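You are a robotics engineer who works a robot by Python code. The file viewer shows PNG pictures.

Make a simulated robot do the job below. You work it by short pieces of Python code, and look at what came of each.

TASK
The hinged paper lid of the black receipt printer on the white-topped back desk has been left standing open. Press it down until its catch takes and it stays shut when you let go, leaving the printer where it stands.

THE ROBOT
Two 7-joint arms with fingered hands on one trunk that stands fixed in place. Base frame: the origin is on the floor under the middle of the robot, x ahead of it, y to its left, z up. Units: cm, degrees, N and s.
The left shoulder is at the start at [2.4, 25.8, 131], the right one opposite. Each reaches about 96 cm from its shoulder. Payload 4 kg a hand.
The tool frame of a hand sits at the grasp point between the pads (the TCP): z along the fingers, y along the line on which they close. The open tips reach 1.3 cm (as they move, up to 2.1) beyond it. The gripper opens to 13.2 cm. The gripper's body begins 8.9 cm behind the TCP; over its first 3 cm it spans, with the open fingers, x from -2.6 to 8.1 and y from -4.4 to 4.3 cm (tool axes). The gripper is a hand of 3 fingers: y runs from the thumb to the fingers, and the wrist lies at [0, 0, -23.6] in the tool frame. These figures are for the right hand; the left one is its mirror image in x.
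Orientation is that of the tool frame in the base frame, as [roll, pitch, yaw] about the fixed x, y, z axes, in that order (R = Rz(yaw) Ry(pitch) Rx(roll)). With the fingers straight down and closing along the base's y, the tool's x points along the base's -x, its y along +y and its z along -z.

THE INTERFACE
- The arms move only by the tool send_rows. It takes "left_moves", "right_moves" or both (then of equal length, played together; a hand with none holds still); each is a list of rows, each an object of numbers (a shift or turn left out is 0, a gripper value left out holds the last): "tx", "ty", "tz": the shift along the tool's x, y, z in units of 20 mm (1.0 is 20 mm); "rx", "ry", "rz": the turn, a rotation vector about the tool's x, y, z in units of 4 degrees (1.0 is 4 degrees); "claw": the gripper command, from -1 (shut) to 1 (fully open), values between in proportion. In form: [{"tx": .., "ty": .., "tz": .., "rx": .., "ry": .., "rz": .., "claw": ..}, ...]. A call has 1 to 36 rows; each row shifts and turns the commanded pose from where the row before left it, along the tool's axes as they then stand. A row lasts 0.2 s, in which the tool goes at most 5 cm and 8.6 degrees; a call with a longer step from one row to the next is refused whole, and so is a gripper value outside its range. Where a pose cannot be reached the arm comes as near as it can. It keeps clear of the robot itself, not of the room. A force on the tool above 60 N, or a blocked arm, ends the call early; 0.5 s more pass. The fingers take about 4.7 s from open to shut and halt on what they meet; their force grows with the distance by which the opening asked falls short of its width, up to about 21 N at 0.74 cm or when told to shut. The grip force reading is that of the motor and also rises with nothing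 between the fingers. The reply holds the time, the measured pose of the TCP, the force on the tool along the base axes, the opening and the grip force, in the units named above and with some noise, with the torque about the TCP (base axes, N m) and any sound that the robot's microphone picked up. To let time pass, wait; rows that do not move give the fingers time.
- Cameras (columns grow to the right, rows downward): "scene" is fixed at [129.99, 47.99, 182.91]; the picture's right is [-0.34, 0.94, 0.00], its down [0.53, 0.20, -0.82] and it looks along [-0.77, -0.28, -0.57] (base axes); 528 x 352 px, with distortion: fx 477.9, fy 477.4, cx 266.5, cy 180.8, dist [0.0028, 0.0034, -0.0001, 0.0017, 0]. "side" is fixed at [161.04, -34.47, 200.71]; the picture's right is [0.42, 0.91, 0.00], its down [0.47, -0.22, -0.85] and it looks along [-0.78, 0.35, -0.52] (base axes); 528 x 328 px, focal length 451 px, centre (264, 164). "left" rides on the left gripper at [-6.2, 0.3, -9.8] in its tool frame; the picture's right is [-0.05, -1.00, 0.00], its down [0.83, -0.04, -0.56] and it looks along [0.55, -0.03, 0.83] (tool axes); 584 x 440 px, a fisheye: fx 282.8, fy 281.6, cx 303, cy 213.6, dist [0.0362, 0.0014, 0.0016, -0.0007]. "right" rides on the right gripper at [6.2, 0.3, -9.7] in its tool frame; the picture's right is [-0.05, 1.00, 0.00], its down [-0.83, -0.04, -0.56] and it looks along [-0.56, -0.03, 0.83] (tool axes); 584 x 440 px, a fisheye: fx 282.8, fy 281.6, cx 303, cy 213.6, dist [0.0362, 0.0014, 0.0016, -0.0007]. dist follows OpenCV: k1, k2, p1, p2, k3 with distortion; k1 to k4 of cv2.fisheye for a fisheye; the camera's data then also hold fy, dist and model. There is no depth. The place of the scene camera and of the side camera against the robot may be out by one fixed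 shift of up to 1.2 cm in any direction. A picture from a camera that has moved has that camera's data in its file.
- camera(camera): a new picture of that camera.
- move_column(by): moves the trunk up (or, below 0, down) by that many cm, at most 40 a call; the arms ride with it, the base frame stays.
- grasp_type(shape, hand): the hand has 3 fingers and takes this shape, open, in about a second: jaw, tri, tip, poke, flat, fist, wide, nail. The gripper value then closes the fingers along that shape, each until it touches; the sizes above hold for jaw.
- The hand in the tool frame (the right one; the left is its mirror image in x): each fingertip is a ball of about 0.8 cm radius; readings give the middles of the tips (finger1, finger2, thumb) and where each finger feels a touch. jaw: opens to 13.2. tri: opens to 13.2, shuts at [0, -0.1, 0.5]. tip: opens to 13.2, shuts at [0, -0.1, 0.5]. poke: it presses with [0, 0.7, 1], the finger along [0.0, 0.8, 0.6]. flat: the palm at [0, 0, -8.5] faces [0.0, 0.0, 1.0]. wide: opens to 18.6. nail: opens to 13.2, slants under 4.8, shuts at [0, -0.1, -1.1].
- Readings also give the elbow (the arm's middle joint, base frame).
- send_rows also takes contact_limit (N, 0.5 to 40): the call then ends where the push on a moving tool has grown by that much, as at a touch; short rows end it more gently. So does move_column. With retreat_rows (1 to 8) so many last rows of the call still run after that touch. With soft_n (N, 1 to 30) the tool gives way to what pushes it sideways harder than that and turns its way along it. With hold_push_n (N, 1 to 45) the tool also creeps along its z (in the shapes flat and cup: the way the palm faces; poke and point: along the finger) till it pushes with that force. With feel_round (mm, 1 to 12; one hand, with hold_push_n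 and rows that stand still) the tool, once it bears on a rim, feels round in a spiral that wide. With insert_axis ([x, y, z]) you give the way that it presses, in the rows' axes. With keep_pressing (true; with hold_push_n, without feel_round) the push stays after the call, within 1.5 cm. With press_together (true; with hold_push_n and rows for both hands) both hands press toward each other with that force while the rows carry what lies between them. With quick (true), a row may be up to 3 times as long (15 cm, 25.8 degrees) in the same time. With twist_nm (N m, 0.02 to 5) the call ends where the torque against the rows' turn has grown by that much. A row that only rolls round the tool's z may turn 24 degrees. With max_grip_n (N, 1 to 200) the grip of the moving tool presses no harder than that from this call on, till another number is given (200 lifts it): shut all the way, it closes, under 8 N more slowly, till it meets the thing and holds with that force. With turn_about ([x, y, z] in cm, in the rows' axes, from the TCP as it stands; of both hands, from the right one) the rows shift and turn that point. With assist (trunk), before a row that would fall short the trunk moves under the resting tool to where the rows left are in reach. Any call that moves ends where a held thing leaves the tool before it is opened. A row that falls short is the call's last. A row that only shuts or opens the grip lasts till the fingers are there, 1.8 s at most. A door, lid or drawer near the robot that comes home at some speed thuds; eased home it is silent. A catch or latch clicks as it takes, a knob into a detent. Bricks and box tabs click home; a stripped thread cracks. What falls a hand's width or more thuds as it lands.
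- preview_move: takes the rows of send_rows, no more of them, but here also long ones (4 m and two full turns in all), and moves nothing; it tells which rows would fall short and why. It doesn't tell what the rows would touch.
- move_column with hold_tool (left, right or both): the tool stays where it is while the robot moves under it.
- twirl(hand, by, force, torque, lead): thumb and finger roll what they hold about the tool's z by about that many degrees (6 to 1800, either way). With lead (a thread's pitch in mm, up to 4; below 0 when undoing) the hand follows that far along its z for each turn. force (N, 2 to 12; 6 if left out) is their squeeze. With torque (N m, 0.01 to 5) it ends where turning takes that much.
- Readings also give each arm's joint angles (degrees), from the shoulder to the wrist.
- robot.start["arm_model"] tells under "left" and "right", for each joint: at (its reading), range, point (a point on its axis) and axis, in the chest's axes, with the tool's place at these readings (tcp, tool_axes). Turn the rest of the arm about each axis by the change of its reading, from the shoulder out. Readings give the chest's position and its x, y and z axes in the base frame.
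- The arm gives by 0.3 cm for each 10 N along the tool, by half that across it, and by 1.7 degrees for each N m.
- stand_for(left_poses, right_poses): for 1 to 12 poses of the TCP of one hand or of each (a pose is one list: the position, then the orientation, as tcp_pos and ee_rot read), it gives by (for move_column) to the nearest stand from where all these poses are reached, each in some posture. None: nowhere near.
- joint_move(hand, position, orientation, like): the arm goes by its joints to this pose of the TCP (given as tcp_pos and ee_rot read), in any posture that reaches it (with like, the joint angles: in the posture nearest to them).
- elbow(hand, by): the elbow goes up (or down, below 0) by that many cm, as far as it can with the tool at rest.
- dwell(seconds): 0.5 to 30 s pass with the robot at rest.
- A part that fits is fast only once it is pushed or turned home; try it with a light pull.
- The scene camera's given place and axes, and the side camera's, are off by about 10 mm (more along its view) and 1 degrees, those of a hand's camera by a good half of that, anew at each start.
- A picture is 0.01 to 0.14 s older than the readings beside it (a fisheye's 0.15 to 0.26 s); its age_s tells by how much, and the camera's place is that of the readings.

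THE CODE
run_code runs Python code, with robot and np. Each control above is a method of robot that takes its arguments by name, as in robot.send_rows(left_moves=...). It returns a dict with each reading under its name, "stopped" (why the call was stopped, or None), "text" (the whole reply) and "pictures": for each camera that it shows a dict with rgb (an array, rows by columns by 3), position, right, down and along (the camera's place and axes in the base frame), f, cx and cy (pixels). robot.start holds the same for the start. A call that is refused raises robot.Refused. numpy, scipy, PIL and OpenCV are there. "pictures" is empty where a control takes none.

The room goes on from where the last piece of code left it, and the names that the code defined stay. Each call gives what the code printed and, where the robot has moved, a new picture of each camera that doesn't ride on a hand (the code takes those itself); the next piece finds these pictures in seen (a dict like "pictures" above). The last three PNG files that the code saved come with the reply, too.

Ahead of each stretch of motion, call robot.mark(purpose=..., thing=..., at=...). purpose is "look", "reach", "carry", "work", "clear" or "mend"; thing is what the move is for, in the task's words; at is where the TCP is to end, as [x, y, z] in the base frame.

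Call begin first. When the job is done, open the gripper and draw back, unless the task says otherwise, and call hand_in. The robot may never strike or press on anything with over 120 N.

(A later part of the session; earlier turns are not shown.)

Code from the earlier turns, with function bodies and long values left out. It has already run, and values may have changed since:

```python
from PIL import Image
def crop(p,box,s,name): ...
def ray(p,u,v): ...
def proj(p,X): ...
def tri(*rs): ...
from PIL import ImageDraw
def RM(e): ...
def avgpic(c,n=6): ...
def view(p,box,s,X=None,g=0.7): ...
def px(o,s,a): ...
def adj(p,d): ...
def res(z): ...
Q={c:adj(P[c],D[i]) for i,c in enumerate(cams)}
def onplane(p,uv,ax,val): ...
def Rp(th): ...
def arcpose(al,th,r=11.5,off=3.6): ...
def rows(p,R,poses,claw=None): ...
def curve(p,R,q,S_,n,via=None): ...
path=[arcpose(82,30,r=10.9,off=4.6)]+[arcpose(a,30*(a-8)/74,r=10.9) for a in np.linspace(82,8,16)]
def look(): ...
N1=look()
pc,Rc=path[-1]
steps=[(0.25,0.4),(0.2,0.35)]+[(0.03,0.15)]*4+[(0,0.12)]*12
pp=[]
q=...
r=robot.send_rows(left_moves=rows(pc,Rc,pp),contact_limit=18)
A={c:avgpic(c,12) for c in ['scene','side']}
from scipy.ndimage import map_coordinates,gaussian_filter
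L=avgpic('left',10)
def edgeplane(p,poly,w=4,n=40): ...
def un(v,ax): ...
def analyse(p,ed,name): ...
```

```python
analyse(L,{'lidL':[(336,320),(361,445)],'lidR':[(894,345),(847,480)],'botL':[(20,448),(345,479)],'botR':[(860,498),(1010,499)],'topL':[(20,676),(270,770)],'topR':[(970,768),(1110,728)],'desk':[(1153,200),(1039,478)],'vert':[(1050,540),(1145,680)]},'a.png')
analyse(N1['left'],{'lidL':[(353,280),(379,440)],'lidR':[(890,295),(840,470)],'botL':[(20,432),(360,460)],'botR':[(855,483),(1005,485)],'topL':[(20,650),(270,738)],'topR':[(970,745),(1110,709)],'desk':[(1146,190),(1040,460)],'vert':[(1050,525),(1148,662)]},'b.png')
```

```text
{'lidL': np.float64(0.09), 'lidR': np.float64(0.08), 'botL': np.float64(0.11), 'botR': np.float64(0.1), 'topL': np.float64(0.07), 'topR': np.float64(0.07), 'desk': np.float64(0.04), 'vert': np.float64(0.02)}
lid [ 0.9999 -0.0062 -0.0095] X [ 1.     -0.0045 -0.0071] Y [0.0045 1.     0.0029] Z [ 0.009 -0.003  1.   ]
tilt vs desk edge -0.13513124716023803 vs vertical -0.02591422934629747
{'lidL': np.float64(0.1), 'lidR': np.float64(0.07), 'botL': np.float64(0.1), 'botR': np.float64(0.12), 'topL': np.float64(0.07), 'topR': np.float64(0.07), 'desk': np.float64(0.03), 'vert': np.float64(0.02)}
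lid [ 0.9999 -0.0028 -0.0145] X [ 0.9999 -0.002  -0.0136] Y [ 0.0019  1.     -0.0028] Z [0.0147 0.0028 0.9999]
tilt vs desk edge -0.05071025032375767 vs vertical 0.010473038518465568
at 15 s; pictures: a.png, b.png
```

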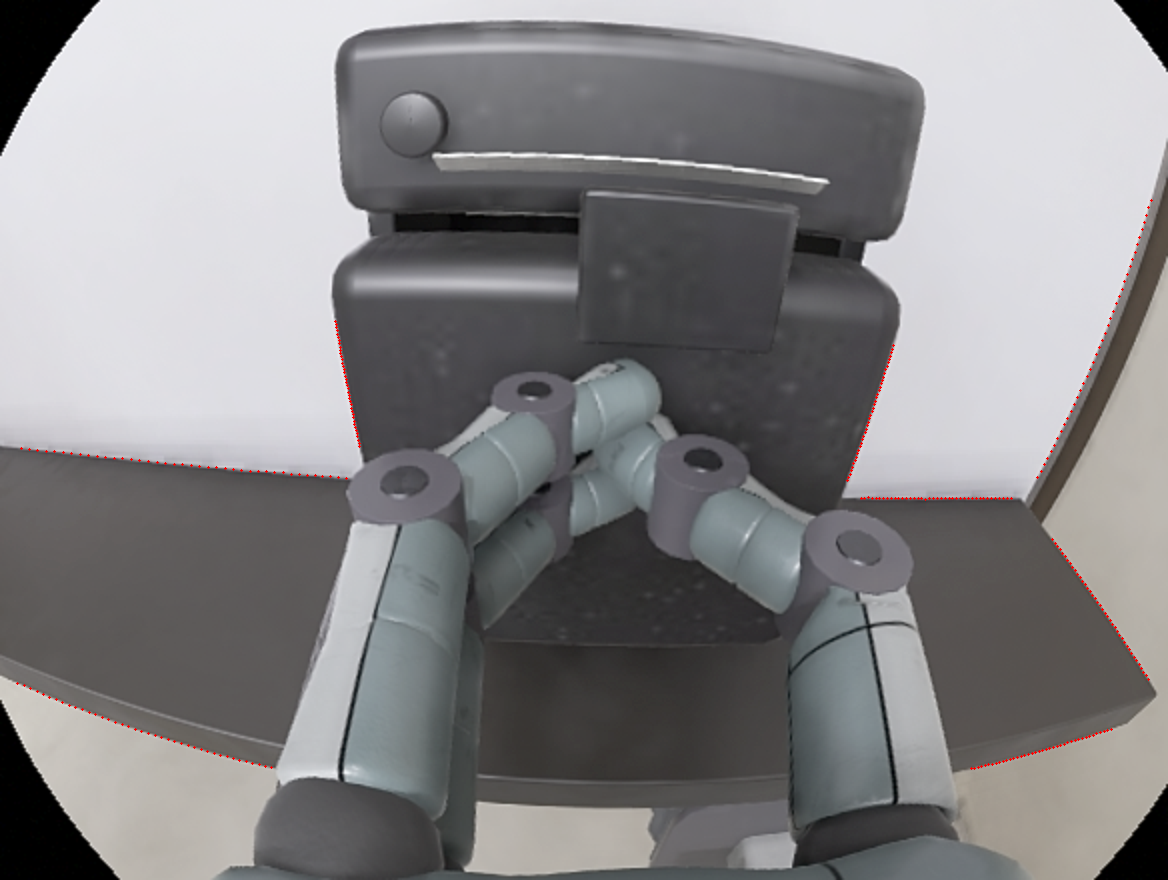

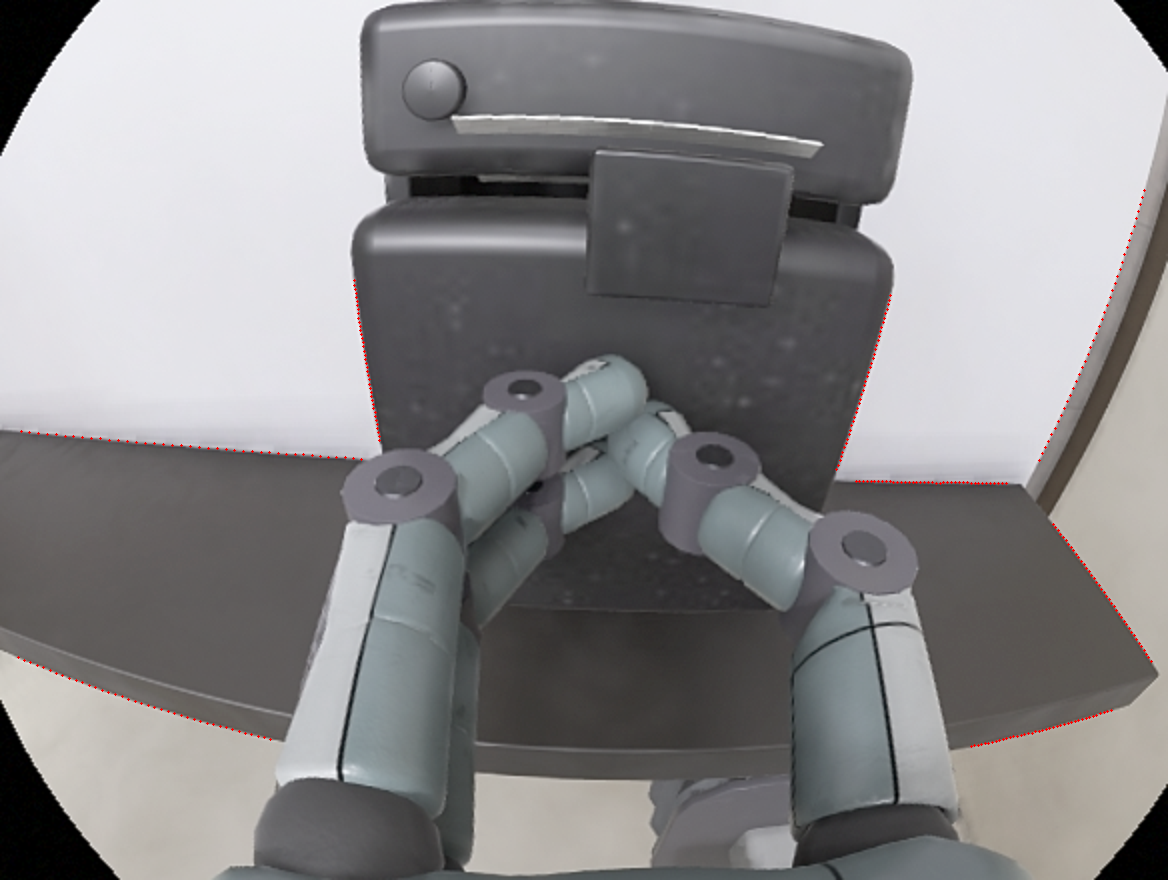

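```python
pc=np.array(r['left_tcp_pos']);Rc=RM(r['left_ee_rot'])
goal=np.array([50,28,130.])
out=rows(pc,Rc,curve(pc,Rc,goal,Rc,18,via=np.array([60.5,25.8,121.])))
for d in out[2:]: d['claw']=1
pv=robot.preview_move(left_moves=out)['text'];print(pv)
if 'every row is in reach' in pv:
    robot.mark(purpose='clear',thing='paper lid of the receipt printer',at=[50,28,130])
    r=robot.send_rows(left_moves=out);print(r['stopped']);print(r['text'])
    N3=look()
```

```text
every row is in reach
left fingertips at the last pose, as now bent (base frame): [[51.1, 28.0, 129.6], [48.7, 28.0, 129.6], [49.9, 27.7, 129.8]]
None
t: 19.3
left_tcp_pos: [49.85, 27.95, 129.83]
left_ee_rot: [-179.9, 0.0, -179.9]
left_wrist_force: [-0.4, 0.0, 0.3]
left_ft_torque: [0.02, -0.02, 0.0]
left_opening: 13.15
left_finger_force: 0.0
left_shape: jaw
left_fingertips: [[-1.17, 7.41, 0.5], [1.13, 7.32, 0.54], [0.01, -7.53, 0.37]]
left_joint angles: [-31.1, 134.4, 43.7, 88.3, -54.3, 91.4, -62.3]
left_elbow: [18.29, 48.61, 150.87]
right_tcp_pos: [49.02, 0.67, 139.38]
right_ee_rot: [-179.8, -0.1, -180.0]
right_wrist_force: [-0.8, 0.4, -0.1]
right_ft_torque: [0.02, -0.01, 0.02]
right_opening: 13.19
right_finger_force: 0.0
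right_shape: jaw
right_fingertips: [[1.19, 7.3, 0.52], [-1.18, 7.37, 0.52], [0.06, -7.51, 0.35]]
right_joint angles: [117.6, 12.2, -71.9, 81.2, 113.0, -115.2, -11.8]
right_elbow: [32.77, -29.99, 146.19]
left joints allow a turn about the tool's z of: [110.0, -240.0]
trunk travel left (down, up): [-33.7, 12.4]
chest position: [-1.09, 0.16, 130.98]
chest axes: [[0.999, -0.0001, -0.0448], [0.0, 1.0, -0.0013], [0.0448, 0.0013, 0.999]]
at 19 s; pictures: scene, side, a.png, b.png, c.png
```

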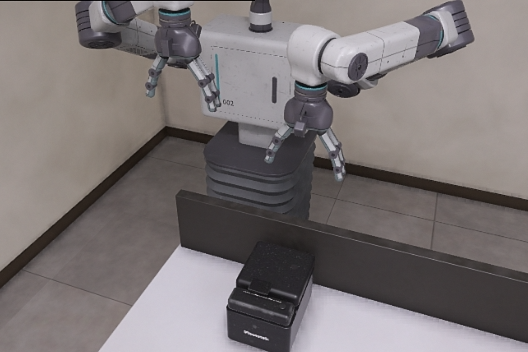

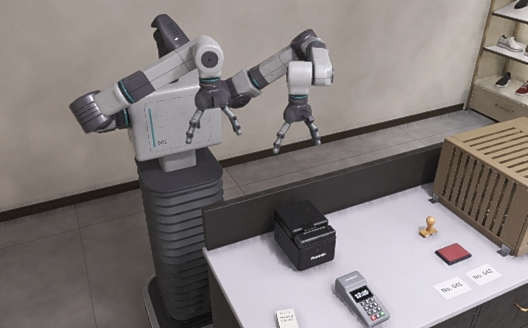

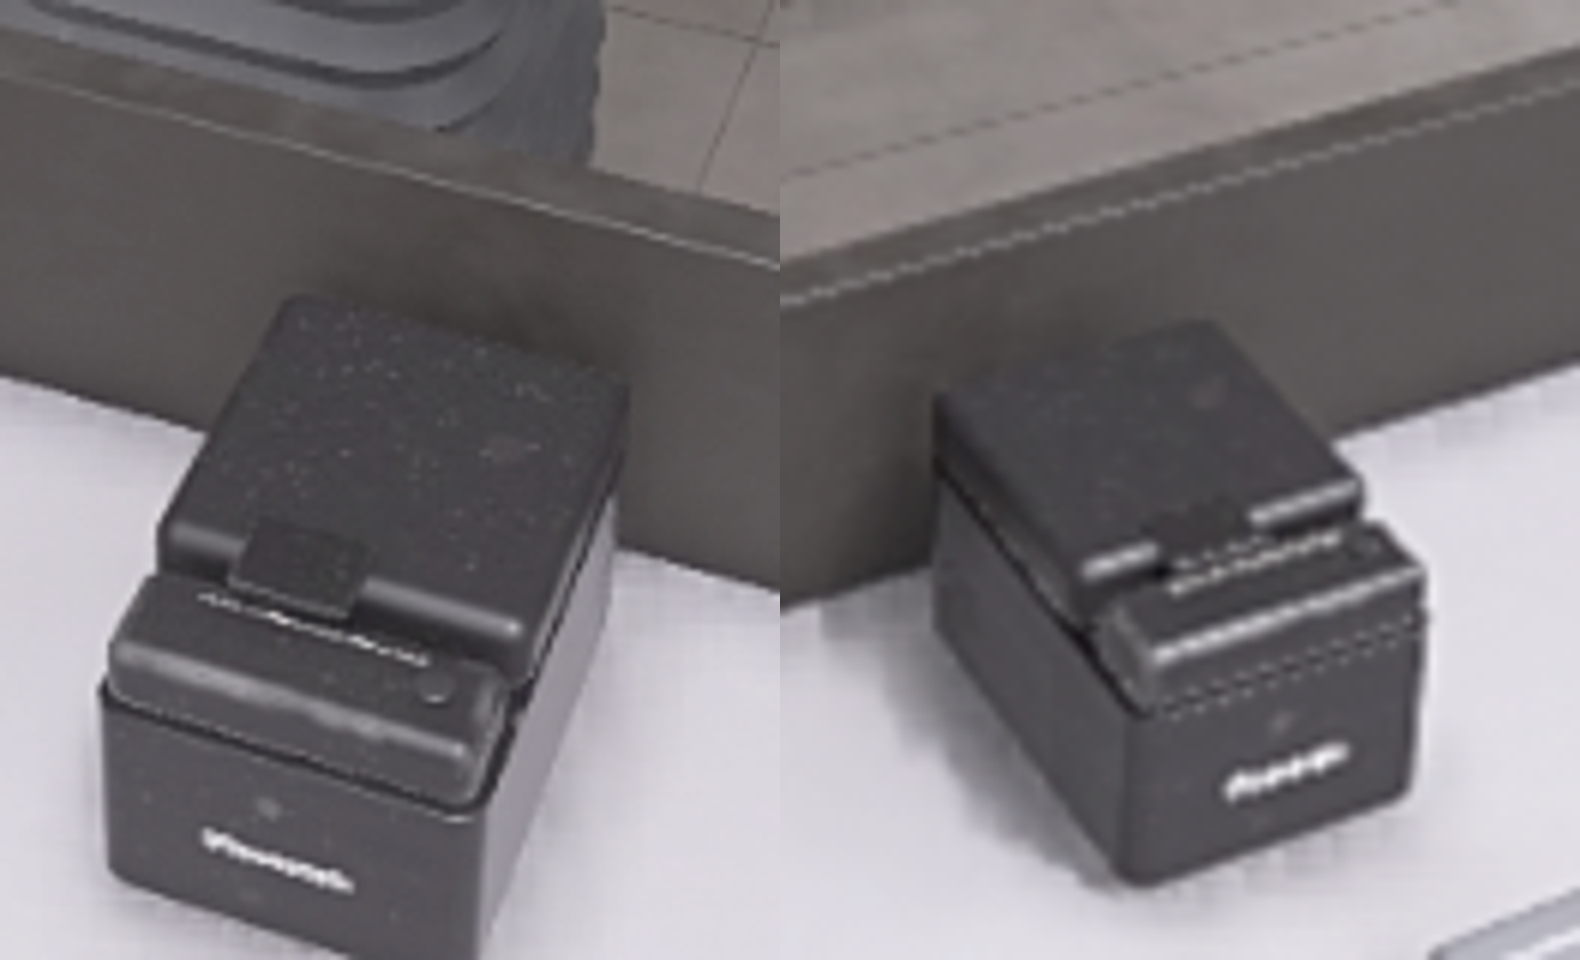

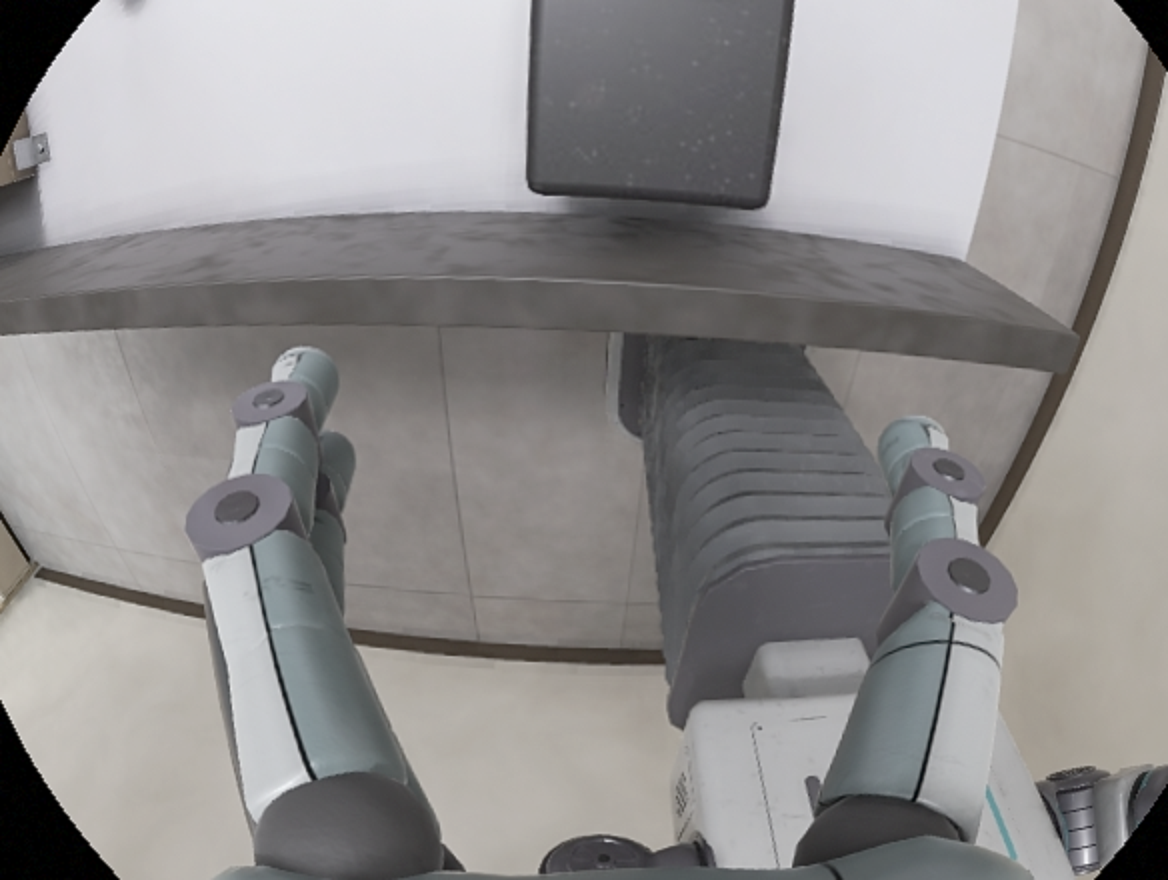

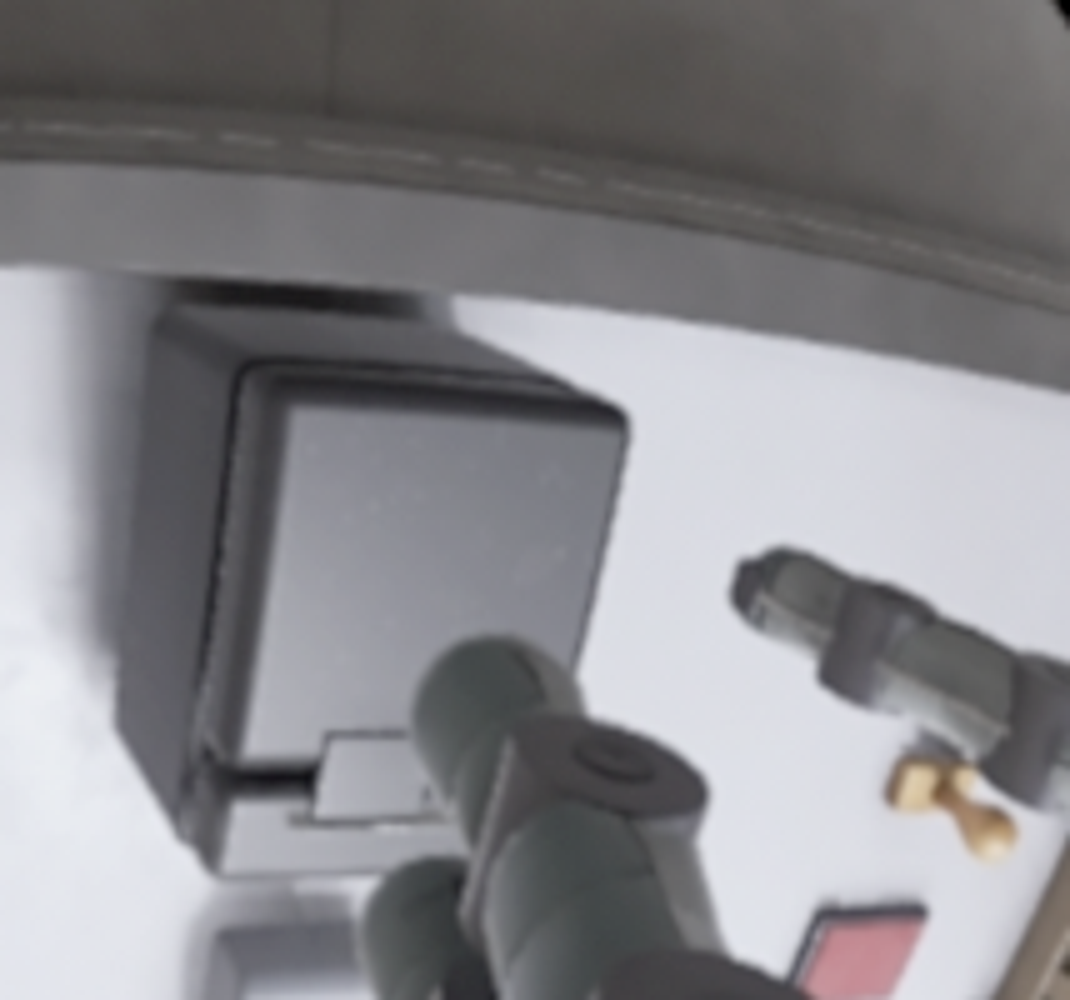

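Request:
hand_in()

```text
Handed in.
```

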